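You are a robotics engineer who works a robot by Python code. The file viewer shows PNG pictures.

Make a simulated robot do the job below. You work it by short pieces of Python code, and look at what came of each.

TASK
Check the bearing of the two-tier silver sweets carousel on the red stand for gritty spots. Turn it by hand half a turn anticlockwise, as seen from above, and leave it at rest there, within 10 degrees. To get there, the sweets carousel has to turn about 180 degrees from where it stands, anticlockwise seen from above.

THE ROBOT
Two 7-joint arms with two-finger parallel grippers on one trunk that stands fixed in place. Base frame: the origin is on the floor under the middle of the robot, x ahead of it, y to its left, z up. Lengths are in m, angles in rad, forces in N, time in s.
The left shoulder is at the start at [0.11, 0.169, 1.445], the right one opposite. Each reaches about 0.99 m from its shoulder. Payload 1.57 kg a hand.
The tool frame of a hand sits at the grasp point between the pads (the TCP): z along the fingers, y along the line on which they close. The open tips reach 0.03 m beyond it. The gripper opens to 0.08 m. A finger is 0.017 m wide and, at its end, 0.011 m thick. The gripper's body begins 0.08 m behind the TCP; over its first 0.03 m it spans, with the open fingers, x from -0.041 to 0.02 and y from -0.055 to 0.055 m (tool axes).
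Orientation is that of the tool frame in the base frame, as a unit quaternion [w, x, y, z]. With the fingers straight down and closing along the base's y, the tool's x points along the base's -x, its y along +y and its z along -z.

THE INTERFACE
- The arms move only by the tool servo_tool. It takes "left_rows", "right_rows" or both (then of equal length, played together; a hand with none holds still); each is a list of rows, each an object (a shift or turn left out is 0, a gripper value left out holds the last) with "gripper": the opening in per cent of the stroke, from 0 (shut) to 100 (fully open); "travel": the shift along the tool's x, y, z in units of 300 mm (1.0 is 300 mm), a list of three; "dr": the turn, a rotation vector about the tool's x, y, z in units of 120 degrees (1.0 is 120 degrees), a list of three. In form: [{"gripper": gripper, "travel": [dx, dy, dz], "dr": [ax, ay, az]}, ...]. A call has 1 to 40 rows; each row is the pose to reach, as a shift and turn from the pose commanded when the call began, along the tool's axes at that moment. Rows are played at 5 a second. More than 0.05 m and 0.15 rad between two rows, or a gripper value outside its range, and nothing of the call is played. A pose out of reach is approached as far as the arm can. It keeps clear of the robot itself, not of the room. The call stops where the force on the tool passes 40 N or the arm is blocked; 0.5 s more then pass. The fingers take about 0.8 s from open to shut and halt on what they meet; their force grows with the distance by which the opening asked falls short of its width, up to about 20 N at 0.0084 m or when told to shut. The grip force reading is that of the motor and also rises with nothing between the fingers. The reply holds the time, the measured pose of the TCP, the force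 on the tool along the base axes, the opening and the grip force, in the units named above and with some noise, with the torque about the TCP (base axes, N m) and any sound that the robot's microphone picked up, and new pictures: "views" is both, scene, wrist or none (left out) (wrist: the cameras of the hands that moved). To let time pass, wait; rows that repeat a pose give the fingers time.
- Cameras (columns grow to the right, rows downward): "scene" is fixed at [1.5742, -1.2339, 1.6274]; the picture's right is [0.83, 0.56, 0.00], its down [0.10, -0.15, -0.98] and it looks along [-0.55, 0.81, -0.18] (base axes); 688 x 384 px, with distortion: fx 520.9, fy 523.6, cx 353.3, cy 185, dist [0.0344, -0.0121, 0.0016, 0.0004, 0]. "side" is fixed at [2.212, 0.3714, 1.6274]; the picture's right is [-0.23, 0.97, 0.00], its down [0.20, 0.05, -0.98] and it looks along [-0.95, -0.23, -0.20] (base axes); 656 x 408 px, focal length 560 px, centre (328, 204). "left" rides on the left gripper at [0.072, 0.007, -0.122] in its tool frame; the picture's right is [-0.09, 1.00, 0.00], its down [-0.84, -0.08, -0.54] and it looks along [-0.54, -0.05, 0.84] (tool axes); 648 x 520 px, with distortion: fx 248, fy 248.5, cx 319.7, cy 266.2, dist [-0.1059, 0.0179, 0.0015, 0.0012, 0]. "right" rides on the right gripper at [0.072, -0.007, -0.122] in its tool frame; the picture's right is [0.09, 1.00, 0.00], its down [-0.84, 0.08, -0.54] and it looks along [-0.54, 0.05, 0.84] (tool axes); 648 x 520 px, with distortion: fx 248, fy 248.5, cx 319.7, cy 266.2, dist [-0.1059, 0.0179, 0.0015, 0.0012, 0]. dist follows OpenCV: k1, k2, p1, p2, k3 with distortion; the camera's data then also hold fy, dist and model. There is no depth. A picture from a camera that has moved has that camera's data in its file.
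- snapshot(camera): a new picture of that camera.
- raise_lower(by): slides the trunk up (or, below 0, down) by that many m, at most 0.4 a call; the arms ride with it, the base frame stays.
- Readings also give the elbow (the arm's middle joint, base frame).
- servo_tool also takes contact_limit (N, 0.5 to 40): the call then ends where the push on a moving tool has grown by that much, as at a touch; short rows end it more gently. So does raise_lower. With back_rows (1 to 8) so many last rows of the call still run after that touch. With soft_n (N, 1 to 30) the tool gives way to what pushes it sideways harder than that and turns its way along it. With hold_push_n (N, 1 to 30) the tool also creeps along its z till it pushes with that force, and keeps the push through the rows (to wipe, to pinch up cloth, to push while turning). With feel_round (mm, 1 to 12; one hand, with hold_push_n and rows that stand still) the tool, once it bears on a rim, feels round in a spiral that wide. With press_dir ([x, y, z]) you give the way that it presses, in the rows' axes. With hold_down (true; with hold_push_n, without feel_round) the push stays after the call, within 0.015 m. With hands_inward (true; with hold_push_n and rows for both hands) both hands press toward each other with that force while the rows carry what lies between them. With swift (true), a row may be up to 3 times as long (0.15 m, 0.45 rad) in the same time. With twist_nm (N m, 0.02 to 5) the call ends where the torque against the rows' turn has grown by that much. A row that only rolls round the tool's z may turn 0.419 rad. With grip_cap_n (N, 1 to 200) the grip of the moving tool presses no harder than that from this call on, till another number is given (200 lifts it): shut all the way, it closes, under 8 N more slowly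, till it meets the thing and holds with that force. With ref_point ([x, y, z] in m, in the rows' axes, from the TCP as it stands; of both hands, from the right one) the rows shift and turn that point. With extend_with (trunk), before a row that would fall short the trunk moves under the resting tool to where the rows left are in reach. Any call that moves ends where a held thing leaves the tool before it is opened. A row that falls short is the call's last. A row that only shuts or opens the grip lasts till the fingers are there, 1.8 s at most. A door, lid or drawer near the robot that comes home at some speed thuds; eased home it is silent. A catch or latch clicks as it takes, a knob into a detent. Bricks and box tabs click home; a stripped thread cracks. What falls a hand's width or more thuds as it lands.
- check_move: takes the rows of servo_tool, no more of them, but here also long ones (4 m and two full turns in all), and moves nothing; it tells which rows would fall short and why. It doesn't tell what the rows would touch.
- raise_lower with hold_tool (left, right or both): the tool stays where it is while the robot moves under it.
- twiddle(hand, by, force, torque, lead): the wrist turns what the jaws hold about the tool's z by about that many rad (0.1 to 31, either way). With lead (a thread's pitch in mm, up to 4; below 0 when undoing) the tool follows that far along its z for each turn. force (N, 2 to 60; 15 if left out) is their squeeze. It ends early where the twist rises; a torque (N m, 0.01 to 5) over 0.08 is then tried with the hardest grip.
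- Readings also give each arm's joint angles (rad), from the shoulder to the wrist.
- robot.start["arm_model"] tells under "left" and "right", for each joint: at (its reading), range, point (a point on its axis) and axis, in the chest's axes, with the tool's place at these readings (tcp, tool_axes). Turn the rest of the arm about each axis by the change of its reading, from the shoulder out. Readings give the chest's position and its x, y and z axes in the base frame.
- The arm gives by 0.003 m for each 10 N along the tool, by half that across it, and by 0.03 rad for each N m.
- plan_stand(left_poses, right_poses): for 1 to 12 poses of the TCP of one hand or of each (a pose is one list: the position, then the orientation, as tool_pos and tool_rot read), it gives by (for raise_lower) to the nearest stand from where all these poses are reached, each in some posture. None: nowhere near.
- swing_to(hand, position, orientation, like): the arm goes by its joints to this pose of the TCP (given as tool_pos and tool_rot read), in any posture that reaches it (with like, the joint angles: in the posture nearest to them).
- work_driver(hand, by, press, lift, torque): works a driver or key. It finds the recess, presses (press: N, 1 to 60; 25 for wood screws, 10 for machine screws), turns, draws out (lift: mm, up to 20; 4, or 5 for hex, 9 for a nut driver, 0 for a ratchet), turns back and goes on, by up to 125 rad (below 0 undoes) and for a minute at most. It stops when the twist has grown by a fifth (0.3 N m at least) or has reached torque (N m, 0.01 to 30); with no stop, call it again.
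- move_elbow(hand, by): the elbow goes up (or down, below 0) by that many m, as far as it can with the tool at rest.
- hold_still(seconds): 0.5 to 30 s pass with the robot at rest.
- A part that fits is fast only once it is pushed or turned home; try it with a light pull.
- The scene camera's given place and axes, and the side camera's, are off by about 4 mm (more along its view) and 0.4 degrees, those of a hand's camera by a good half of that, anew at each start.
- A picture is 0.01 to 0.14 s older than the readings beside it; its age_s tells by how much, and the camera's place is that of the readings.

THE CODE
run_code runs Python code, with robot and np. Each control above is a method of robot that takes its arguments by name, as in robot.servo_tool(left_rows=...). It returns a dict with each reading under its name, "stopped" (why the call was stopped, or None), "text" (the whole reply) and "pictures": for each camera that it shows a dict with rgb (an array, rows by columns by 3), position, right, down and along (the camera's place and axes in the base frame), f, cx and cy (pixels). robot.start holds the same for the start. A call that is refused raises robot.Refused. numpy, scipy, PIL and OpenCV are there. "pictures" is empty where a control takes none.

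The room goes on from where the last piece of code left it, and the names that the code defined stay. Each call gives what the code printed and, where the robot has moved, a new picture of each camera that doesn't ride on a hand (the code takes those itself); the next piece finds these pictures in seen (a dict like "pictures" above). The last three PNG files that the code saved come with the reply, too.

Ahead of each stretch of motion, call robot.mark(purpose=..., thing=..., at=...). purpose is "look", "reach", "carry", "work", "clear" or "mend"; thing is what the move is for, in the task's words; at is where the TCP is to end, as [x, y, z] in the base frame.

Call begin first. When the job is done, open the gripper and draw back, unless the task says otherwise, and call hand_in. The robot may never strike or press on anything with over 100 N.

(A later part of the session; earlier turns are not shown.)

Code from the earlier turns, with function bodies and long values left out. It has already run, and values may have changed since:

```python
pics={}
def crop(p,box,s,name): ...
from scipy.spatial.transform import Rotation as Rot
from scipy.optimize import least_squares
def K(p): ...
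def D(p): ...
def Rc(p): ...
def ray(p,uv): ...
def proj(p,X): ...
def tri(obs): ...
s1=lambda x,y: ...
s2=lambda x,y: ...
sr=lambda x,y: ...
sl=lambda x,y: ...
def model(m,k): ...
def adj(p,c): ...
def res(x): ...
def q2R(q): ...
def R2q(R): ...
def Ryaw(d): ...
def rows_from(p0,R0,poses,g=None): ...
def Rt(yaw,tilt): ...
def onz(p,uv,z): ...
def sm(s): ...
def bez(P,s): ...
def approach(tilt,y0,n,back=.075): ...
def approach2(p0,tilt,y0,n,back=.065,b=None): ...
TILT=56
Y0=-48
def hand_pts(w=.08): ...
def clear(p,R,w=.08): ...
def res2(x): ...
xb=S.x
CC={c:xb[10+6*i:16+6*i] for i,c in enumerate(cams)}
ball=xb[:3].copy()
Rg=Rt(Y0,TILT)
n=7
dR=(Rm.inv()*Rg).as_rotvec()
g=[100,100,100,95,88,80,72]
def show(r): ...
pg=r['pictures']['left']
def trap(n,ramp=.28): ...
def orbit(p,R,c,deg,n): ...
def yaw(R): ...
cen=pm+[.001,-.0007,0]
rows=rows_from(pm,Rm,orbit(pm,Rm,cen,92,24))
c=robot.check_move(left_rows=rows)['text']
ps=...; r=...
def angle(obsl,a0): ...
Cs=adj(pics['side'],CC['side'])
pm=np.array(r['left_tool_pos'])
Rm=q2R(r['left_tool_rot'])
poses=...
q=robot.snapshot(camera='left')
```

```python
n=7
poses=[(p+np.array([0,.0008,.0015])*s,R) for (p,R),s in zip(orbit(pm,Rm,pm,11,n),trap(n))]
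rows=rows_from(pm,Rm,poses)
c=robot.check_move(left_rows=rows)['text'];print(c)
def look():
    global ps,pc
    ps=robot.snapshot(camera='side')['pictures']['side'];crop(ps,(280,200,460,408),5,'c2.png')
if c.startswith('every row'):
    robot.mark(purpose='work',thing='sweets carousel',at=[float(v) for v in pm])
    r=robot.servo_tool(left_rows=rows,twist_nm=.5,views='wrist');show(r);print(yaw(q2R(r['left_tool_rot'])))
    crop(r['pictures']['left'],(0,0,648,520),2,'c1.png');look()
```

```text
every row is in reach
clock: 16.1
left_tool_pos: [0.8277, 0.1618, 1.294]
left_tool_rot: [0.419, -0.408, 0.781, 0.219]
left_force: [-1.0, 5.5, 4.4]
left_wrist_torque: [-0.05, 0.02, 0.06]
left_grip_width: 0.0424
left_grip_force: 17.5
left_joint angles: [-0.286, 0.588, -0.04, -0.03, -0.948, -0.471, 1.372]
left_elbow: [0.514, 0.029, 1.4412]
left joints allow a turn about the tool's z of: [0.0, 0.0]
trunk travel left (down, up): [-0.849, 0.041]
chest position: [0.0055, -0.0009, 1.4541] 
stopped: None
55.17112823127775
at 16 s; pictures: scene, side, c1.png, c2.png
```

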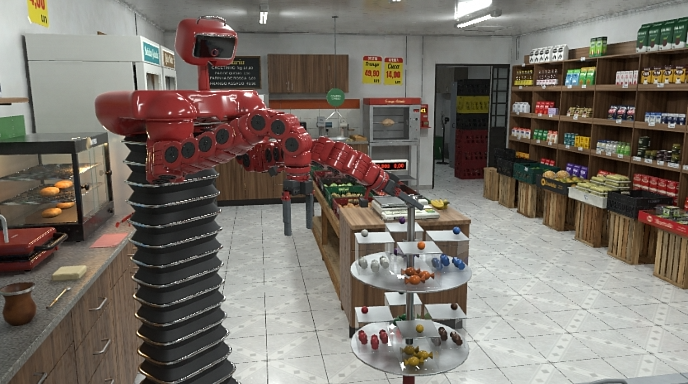

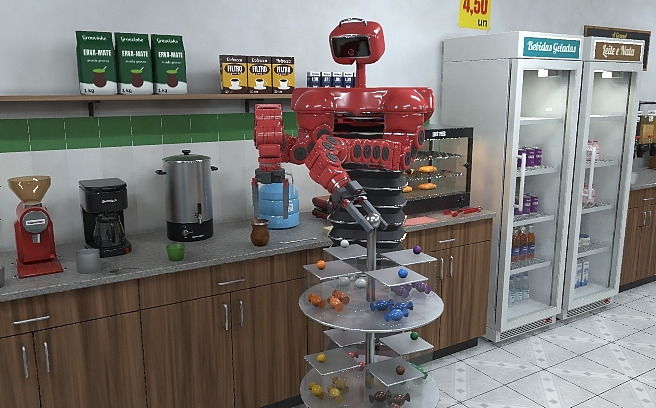

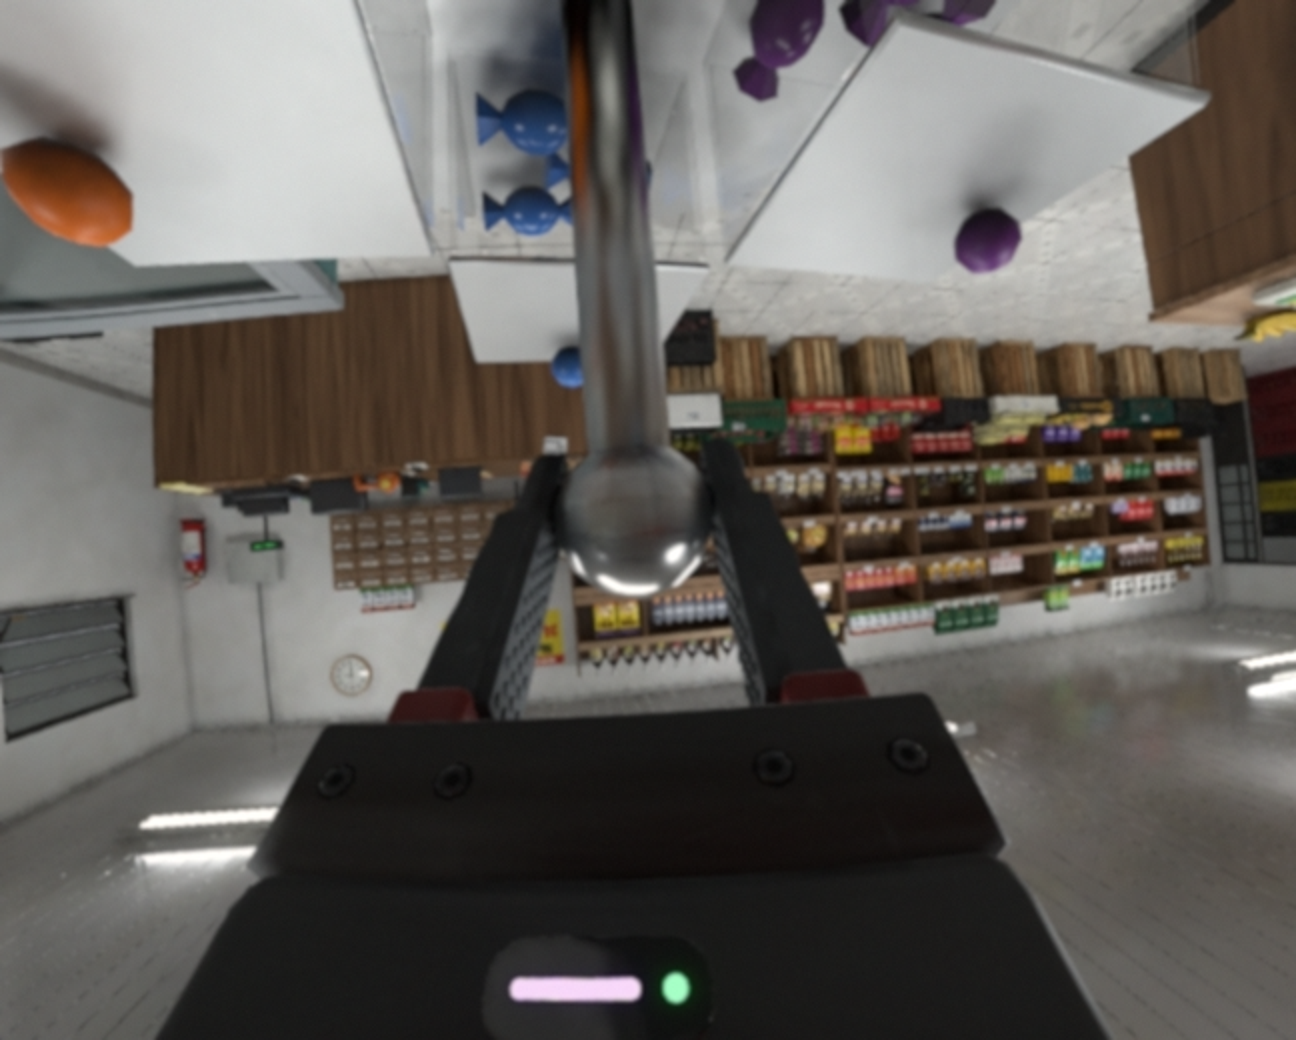

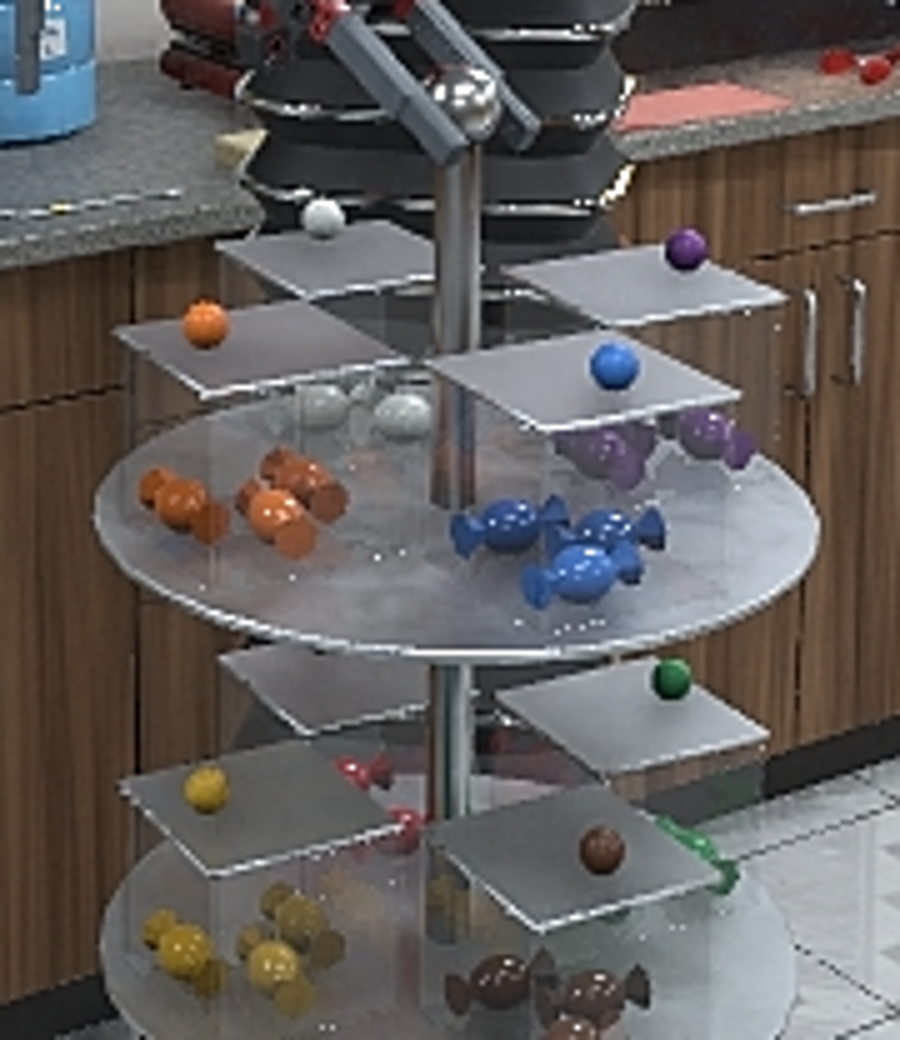

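```python
print(angle([(Cs,k,s2(*q)) for k,q in dict(orange=(205,324),blue=(614,366),purple=(685,248),white=(323,217),yellow=(206,789),brown=(602,850),green=(671,678)).items()],80))
pm=np.array(r['left_tool_pos']);Rm=q2R(r['left_tool_rot'])
n=21
poses=[(pm,Rm)]+[(p+np.array([.0005,.0007,0])*s,R) for (p,R),s in zip(orbit(pm,Rm,pm,-53-yaw(Rm),n),trap(n))]
g=[90]*(n+1)
rows=rows_from(pm,Rm,poses,g)
c=robot.check_move(left_rows=rows)['text'];print(c)
if c.startswith('every row'):
    robot.mark(purpose='reach',thing='top ball of the sweets carousel',at=[.8277,.1622,1.2935])
    r=robot.servo_tool(left_rows=rows,views='wrist');show(r);print(yaw(q2R(r['left_tool_rot'])))
    crop(r['pictures']['left'],(0,0,648,520),2,'c1.png');look()
```

```text
(np.float64(85.0), np.float64(0.3))
every row is in reach
clock: 24.1
left_tool_pos: [0.8277, 0.1607, 1.2949]
left_tool_rot: [0.423, 0.394, 0.788, -0.213]
left_force: [-0.2, -0.2, -0.1]
left_wrist_torque: [0.0, 0.03, 0.02]
left_grip_width: 0.0724
left_grip_force: 0.1
left_joint angles: [0.541, 0.541, -0.157, 0.047, 0.908, -0.457, -1.133]
left_elbow: [0.5043, 0.3096, 1.4127]
left joints allow a turn about the tool's z of: [1.745, -4.363]
trunk travel left (down, up): [-0.853, 0.037]
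chest position: [0.0055, -0.0011, 1.4541] 
stopped: None
-53.2028792662361
at 24 s; pictures: scene, side, c1.png, c2.png
```

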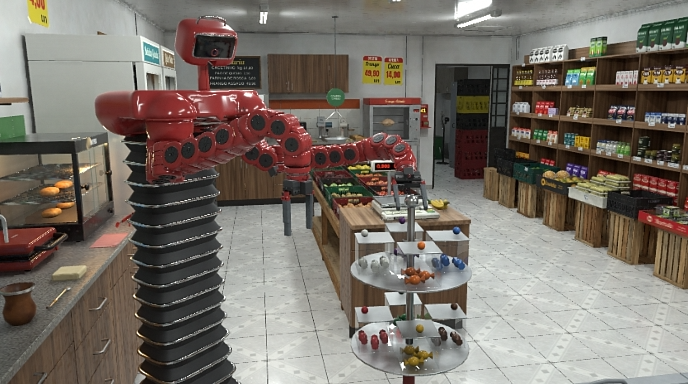

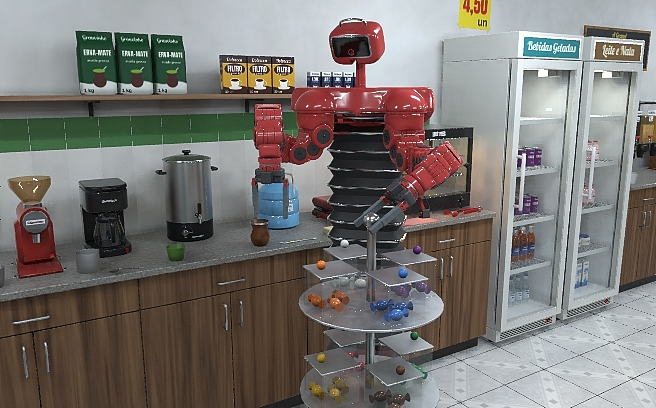

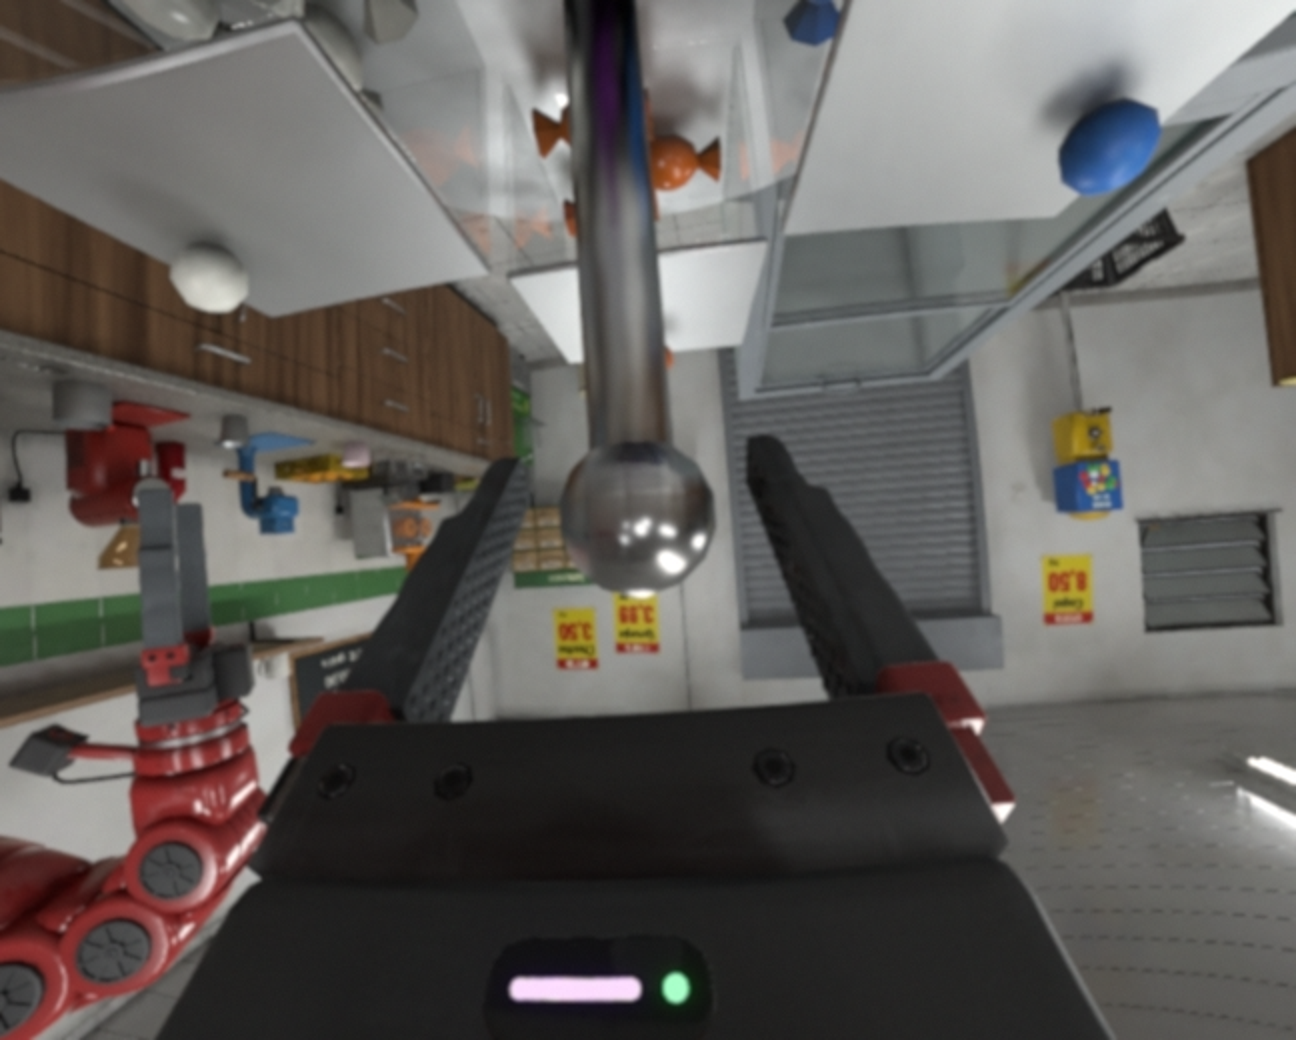

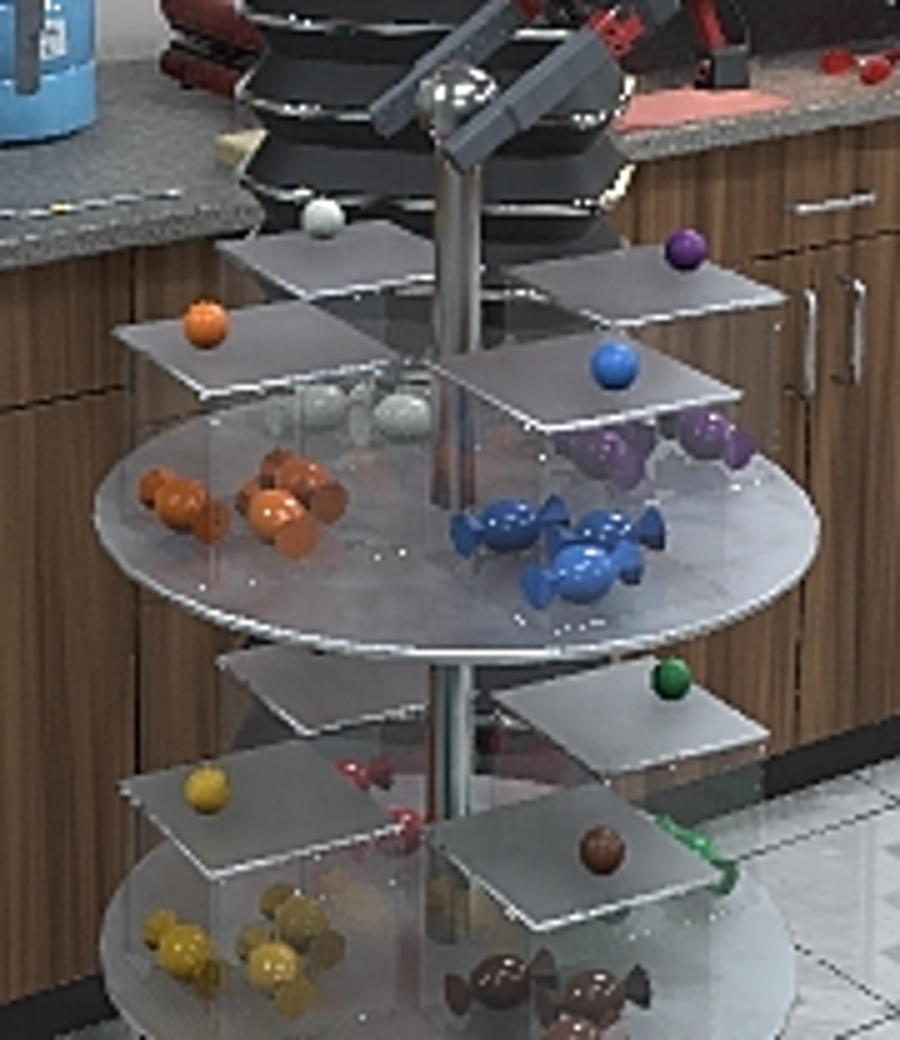

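```python
pm=np.array(r['left_tool_pos']);Rm=q2R(r['left_tool_rot'])
r=robot.servo_tool(left_rows=rows_from(pm,Rm,[(pm+[.0002,.0012,-.001],Rm)],0));show(r)
pm=np.array(r['left_tool_pos']);Rm=q2R(r['left_tool_rot'])
poses=[(pm,Rot.from_euler('z',96*s,degrees=True)*Rm) for s in trap(40,.2)]
rows=rows_from(pm,Rm,poses)
c=robot.check_move(left_rows=rows)['text'];print(c)
if c.startswith('every row') and .04<r['left_grip_width']<.046:
    robot.mark(purpose='work',thing='sweets carousel',at=[float(v) for v in pm])
    r=robot.servo_tool(left_rows=rows,twist_nm=.5,views='wrist');show(r);print(yaw(q2R(r['left_tool_rot'])))
    crop(r['pictures']['left'],(0,0,648,520),2,'c1.png');look()
```

```text
clock: 25.2
left_tool_pos: [0.8259, 0.1623, 1.2934]
left_tool_rot: [0.423, 0.394, 0.788, -0.213]
left_force: [1.8, 0.1, 1.2]
left_wrist_torque: [0.02, -0.11, -0.05]
left_grip_width: 0.0437
left_grip_force: 20.1
left_joint angles: [0.541, 0.539, -0.155, 0.049, 0.908, -0.457, -1.133]
left_elbow: [0.5037, 0.3141, 1.4089]
left joints allow a turn about the tool's z of: [1.745, -4.363]
trunk travel left (down, up): [-0.853, 0.037]
chest position: [0.0057, -0.0009, 1.4541] 
stopped: None
every row is in reach
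clock: 33.9
left_tool_pos: [0.826, 0.1611, 1.2928]
left_tool_rot: [0.442, -0.32, 0.82, 0.172]
left_force: [-1.4, -2.1, -3.6]
left_wrist_torque: [0.05, 0.0, 0.04]
left_grip_width: 0.0438
left_grip_force: 19.9
left_joint angles: [0.014, 0.445, -0.246, 0.192, -0.993, -0.522, 0.885]
left_elbow: [0.4902, 0.0564, 1.3575]
left joints allow a turn about the tool's z of: [4.363, -2.094]
trunk travel left (down, up): [-0.853, 0.037]
chest position: [0.0052, -0.0013, 1.4553] 
stopped: None
42.61112049335762
at 34 s; pictures: scene, side, c1.png, c2.png
```

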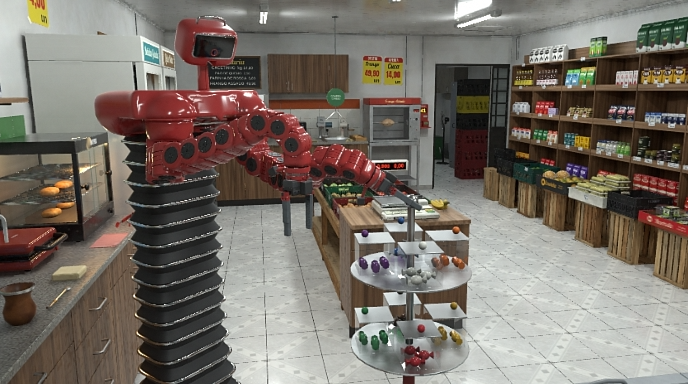

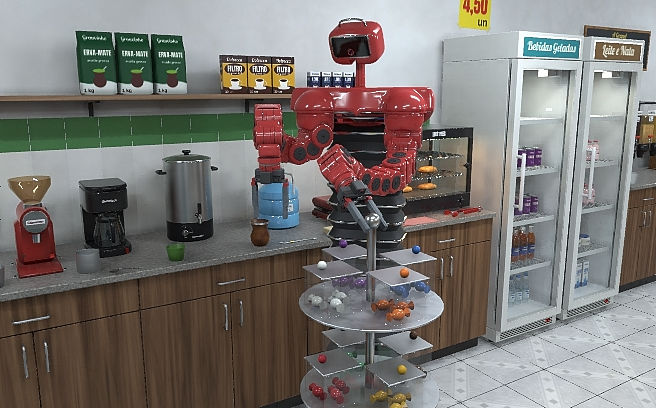

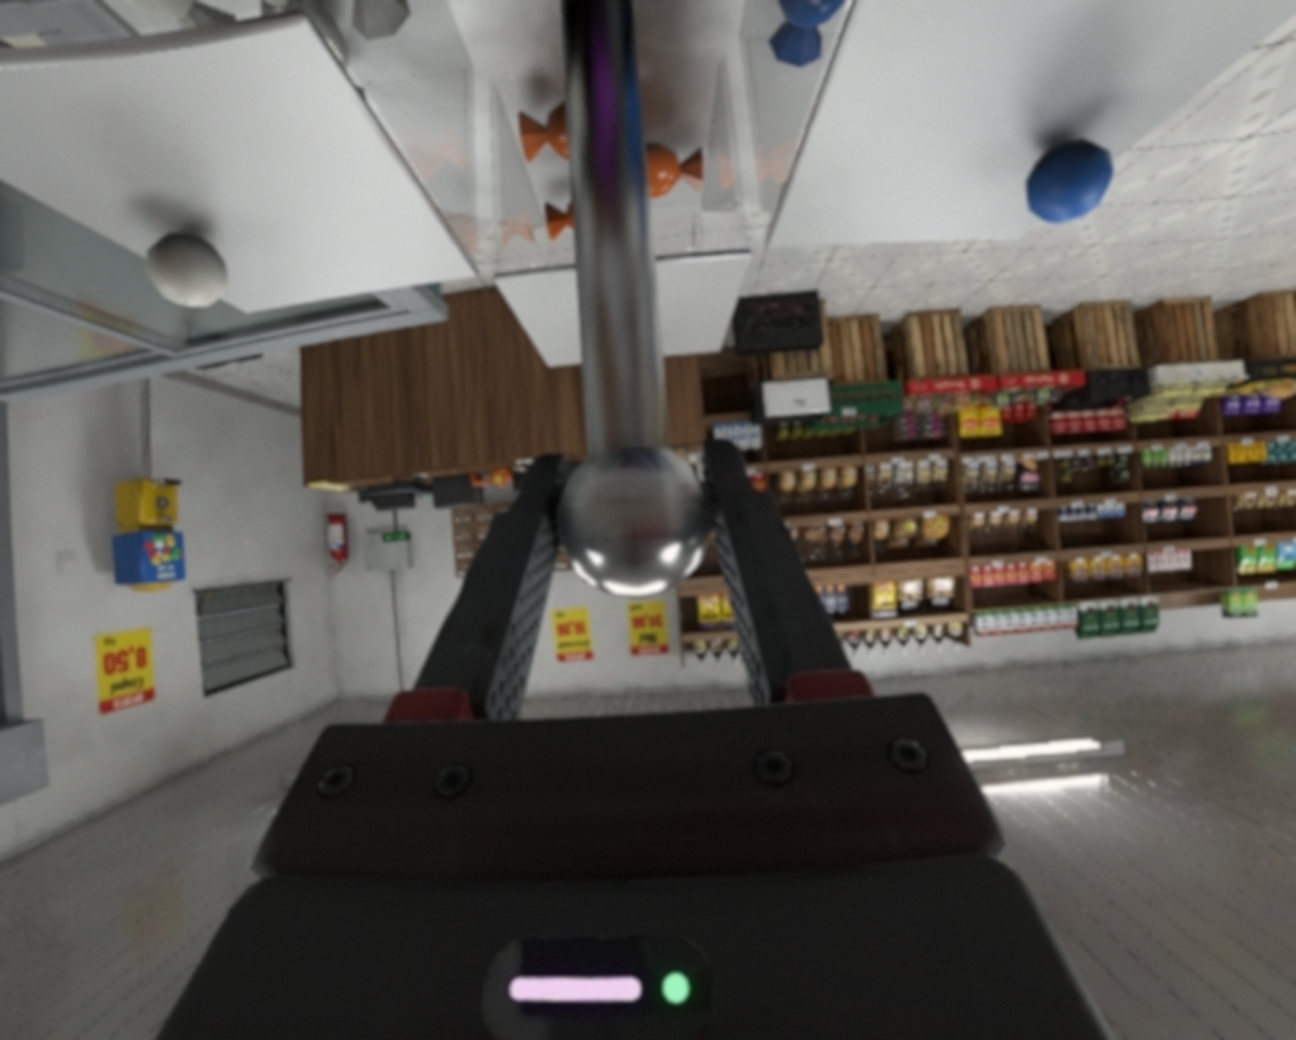

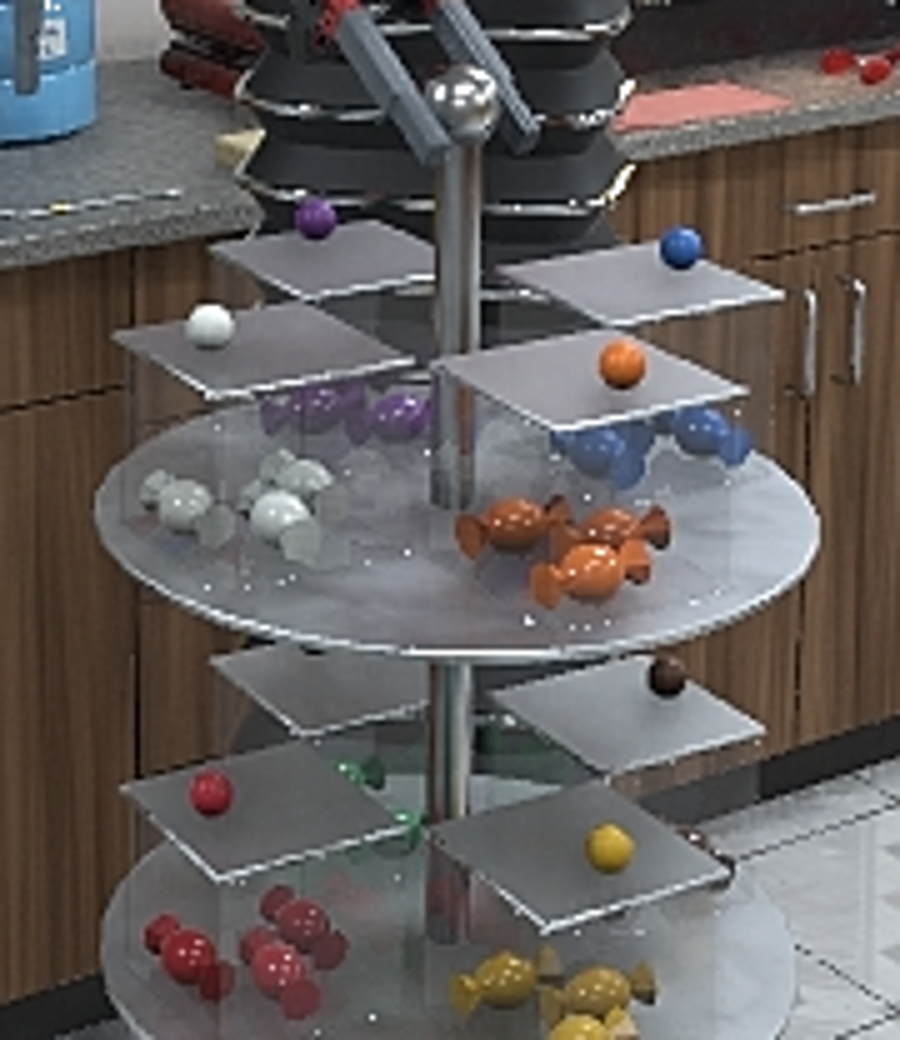

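```python
a=angle([(Cs,k,s2(*q)) for k,q in dict(white=(210,326),orange=(621,363),blue=(680,247),purple=(315,217),red=(211,793),yellow=(609,848),brown=(667,675)).items()],175);print(a)
pm=np.array(r['left_tool_pos']);Rm=q2R(r['left_tool_rot']);y1=yaw(Rm)
back=-Rm.apply([0,0,1]);end=pm+back*.12+[-.005,.015,.005]
n=10
poses=[(pm,Rm)]+[(bez([pm,pm+back*.07,end],s),Rot.from_euler('z',-10*s*s,degrees=True)*Rm) for s in trap(n,.4)]
print([clear(p,R)[1] for p,R in poses],end)
rows=rows_from(pm,Rm,poses,100)
c=robot.check_move(left_rows=rows)['text'];print(c)
if c.startswith('every row') and abs(a[0]-180)<5:
    robot.mark(purpose='clear',thing='sweets carousel',at=[float(v) for v in end])
    r=robot.servo_tool(left_rows=rows,views='wrist');show(r)
    crop(r['pictures']['left'],(0,0,648,520),2,'c1.png');look()
    crop(robot.snapshot(camera='scene')['pictures']['scene'],(330,180,490,384),5,'c3.png')
```

```text
(np.float64(176.8), np.float64(0.2))
[np.float64(0.018), np.float64(0.018), np.float64(0.018), np.float64(0.018), np.float64(0.019), np.float64(0.029), np.float64(0.044), np.float64(0.058), np.float64(0.069), np.float64(0.074), np.float64(0.074)] [0.7472054  0.10828771 1.36379887]
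every row is in reach
clock: 36.9
left_tool_pos: [0.748, 0.1093, 1.3649]
left_tool_rot: [0.455, -0.249, 0.844, 0.134]
left_force: [0.1, 0.1, -0.2]
left_wrist_torque: [-0.03, -0.01, -0.03]
left_grip_width: 0.0798
left_grip_force: 0.1
left_joint angles: [-0.031, 0.391, -0.394, 0.342, -1.258, -0.585, 0.429]
left_elbow: [0.4291, 0.0066, 1.3657]
left joints allow a turn about the tool's z of: [3.491, -2.618]
trunk travel left (down, up): [-0.853, 0.037]
chest position: [0.0055, -0.0005, 1.4536] 
stopped: None
at 37 s; pictures: scene, side, c1.png, c2.png, c3.png
```

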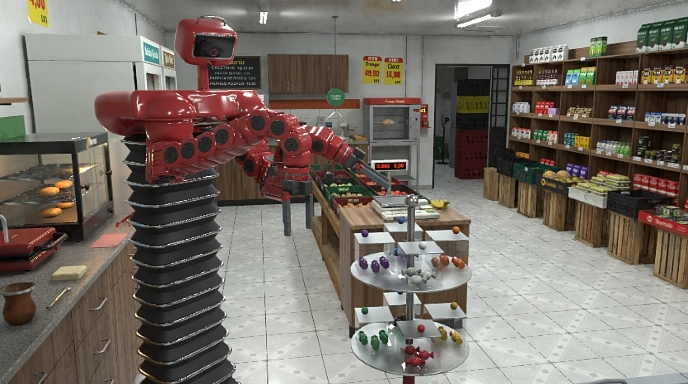

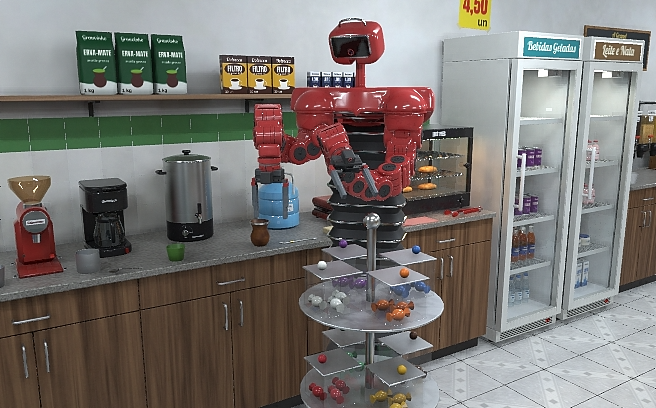

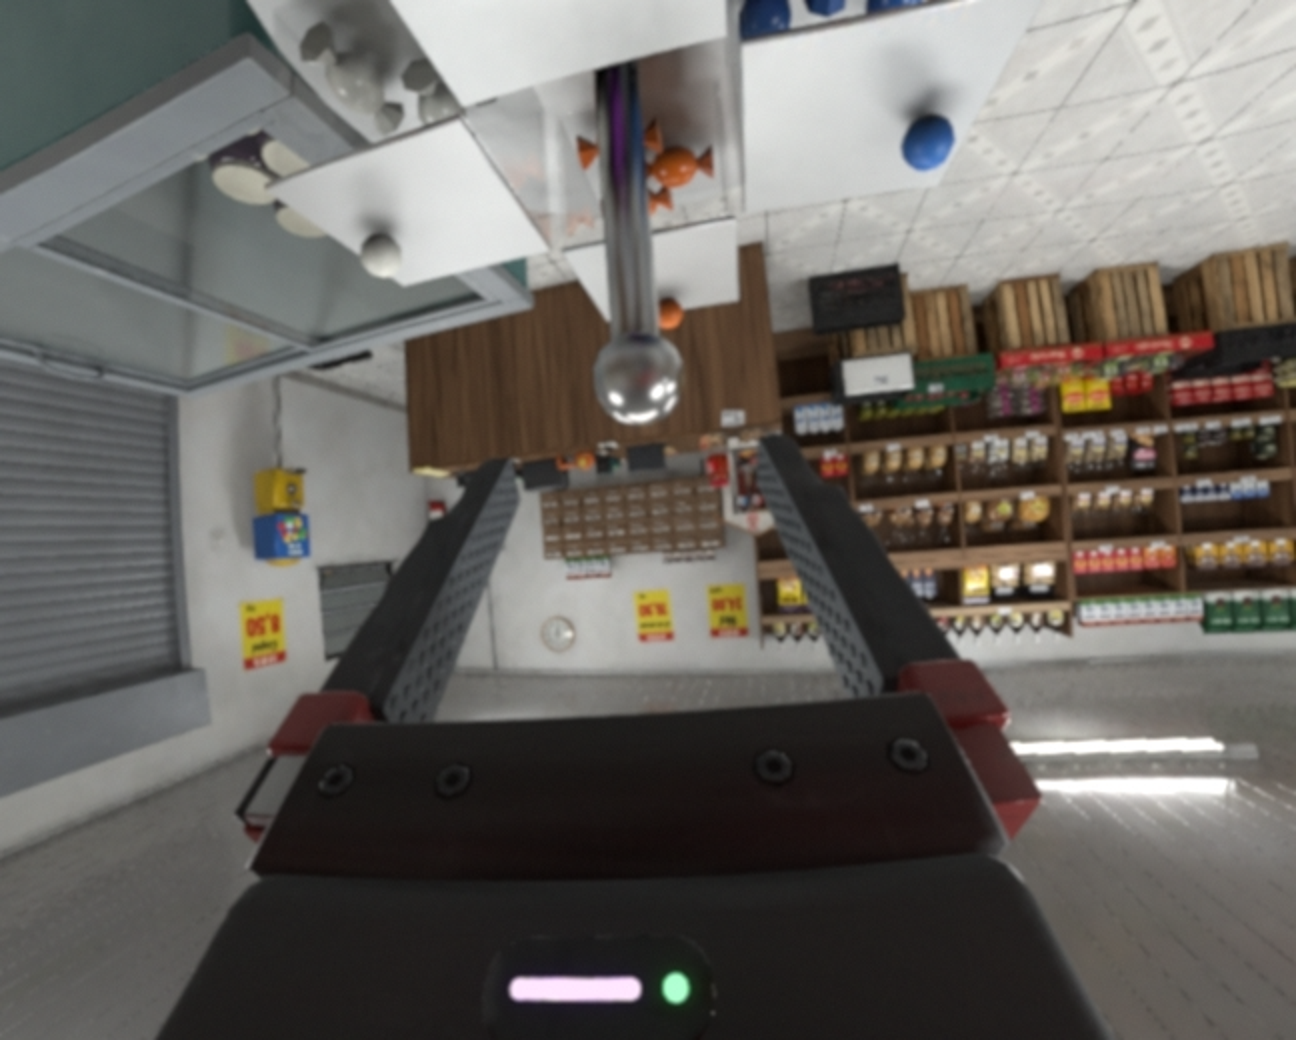

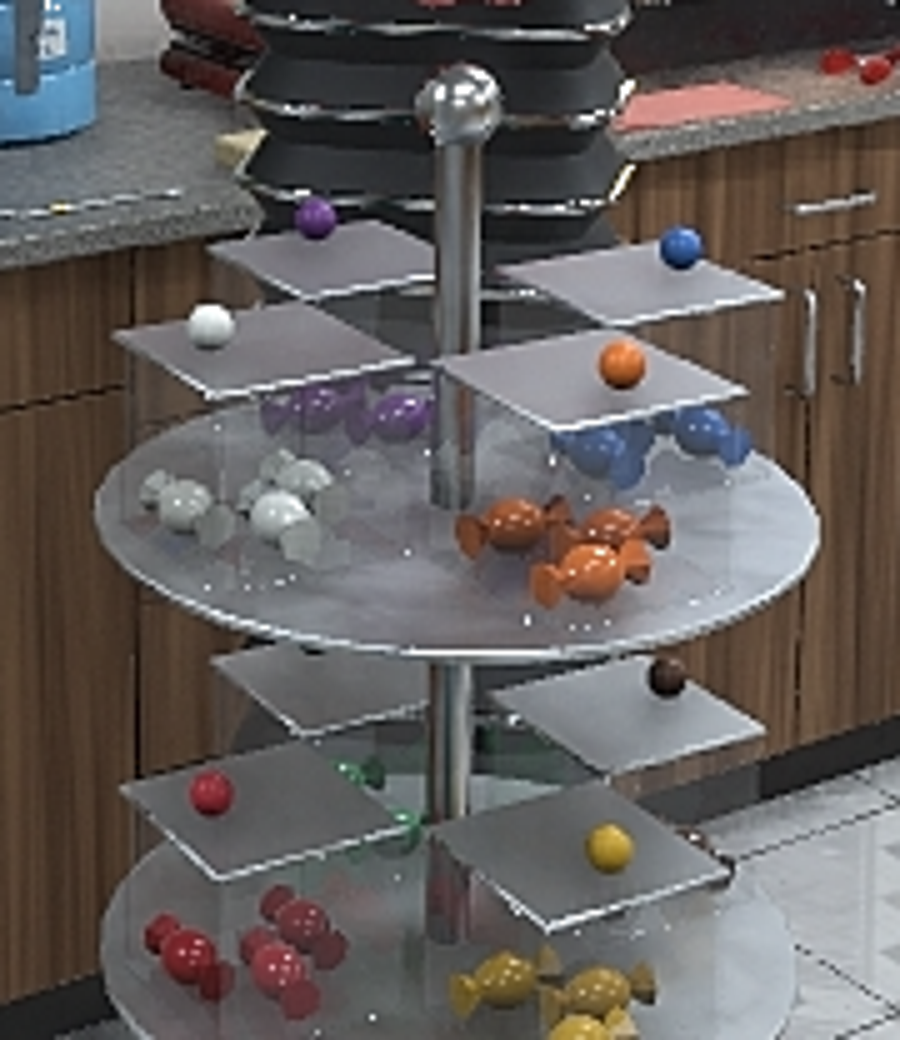

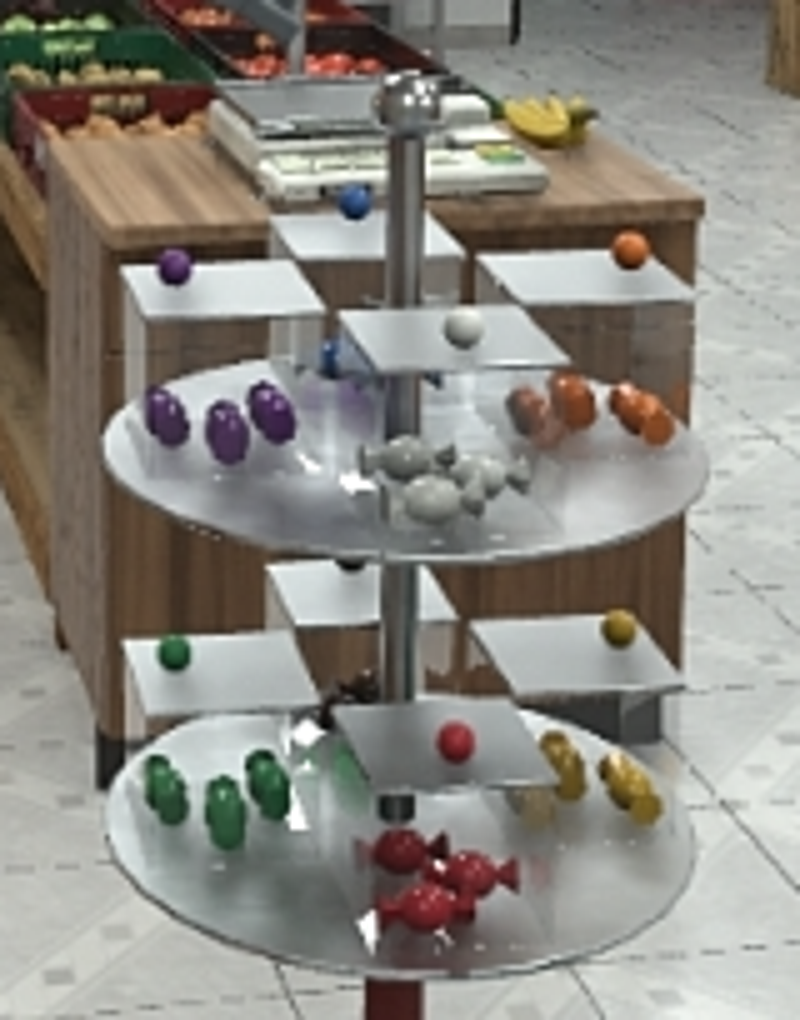

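Request:
hand_in()

```text
Handed in.
```

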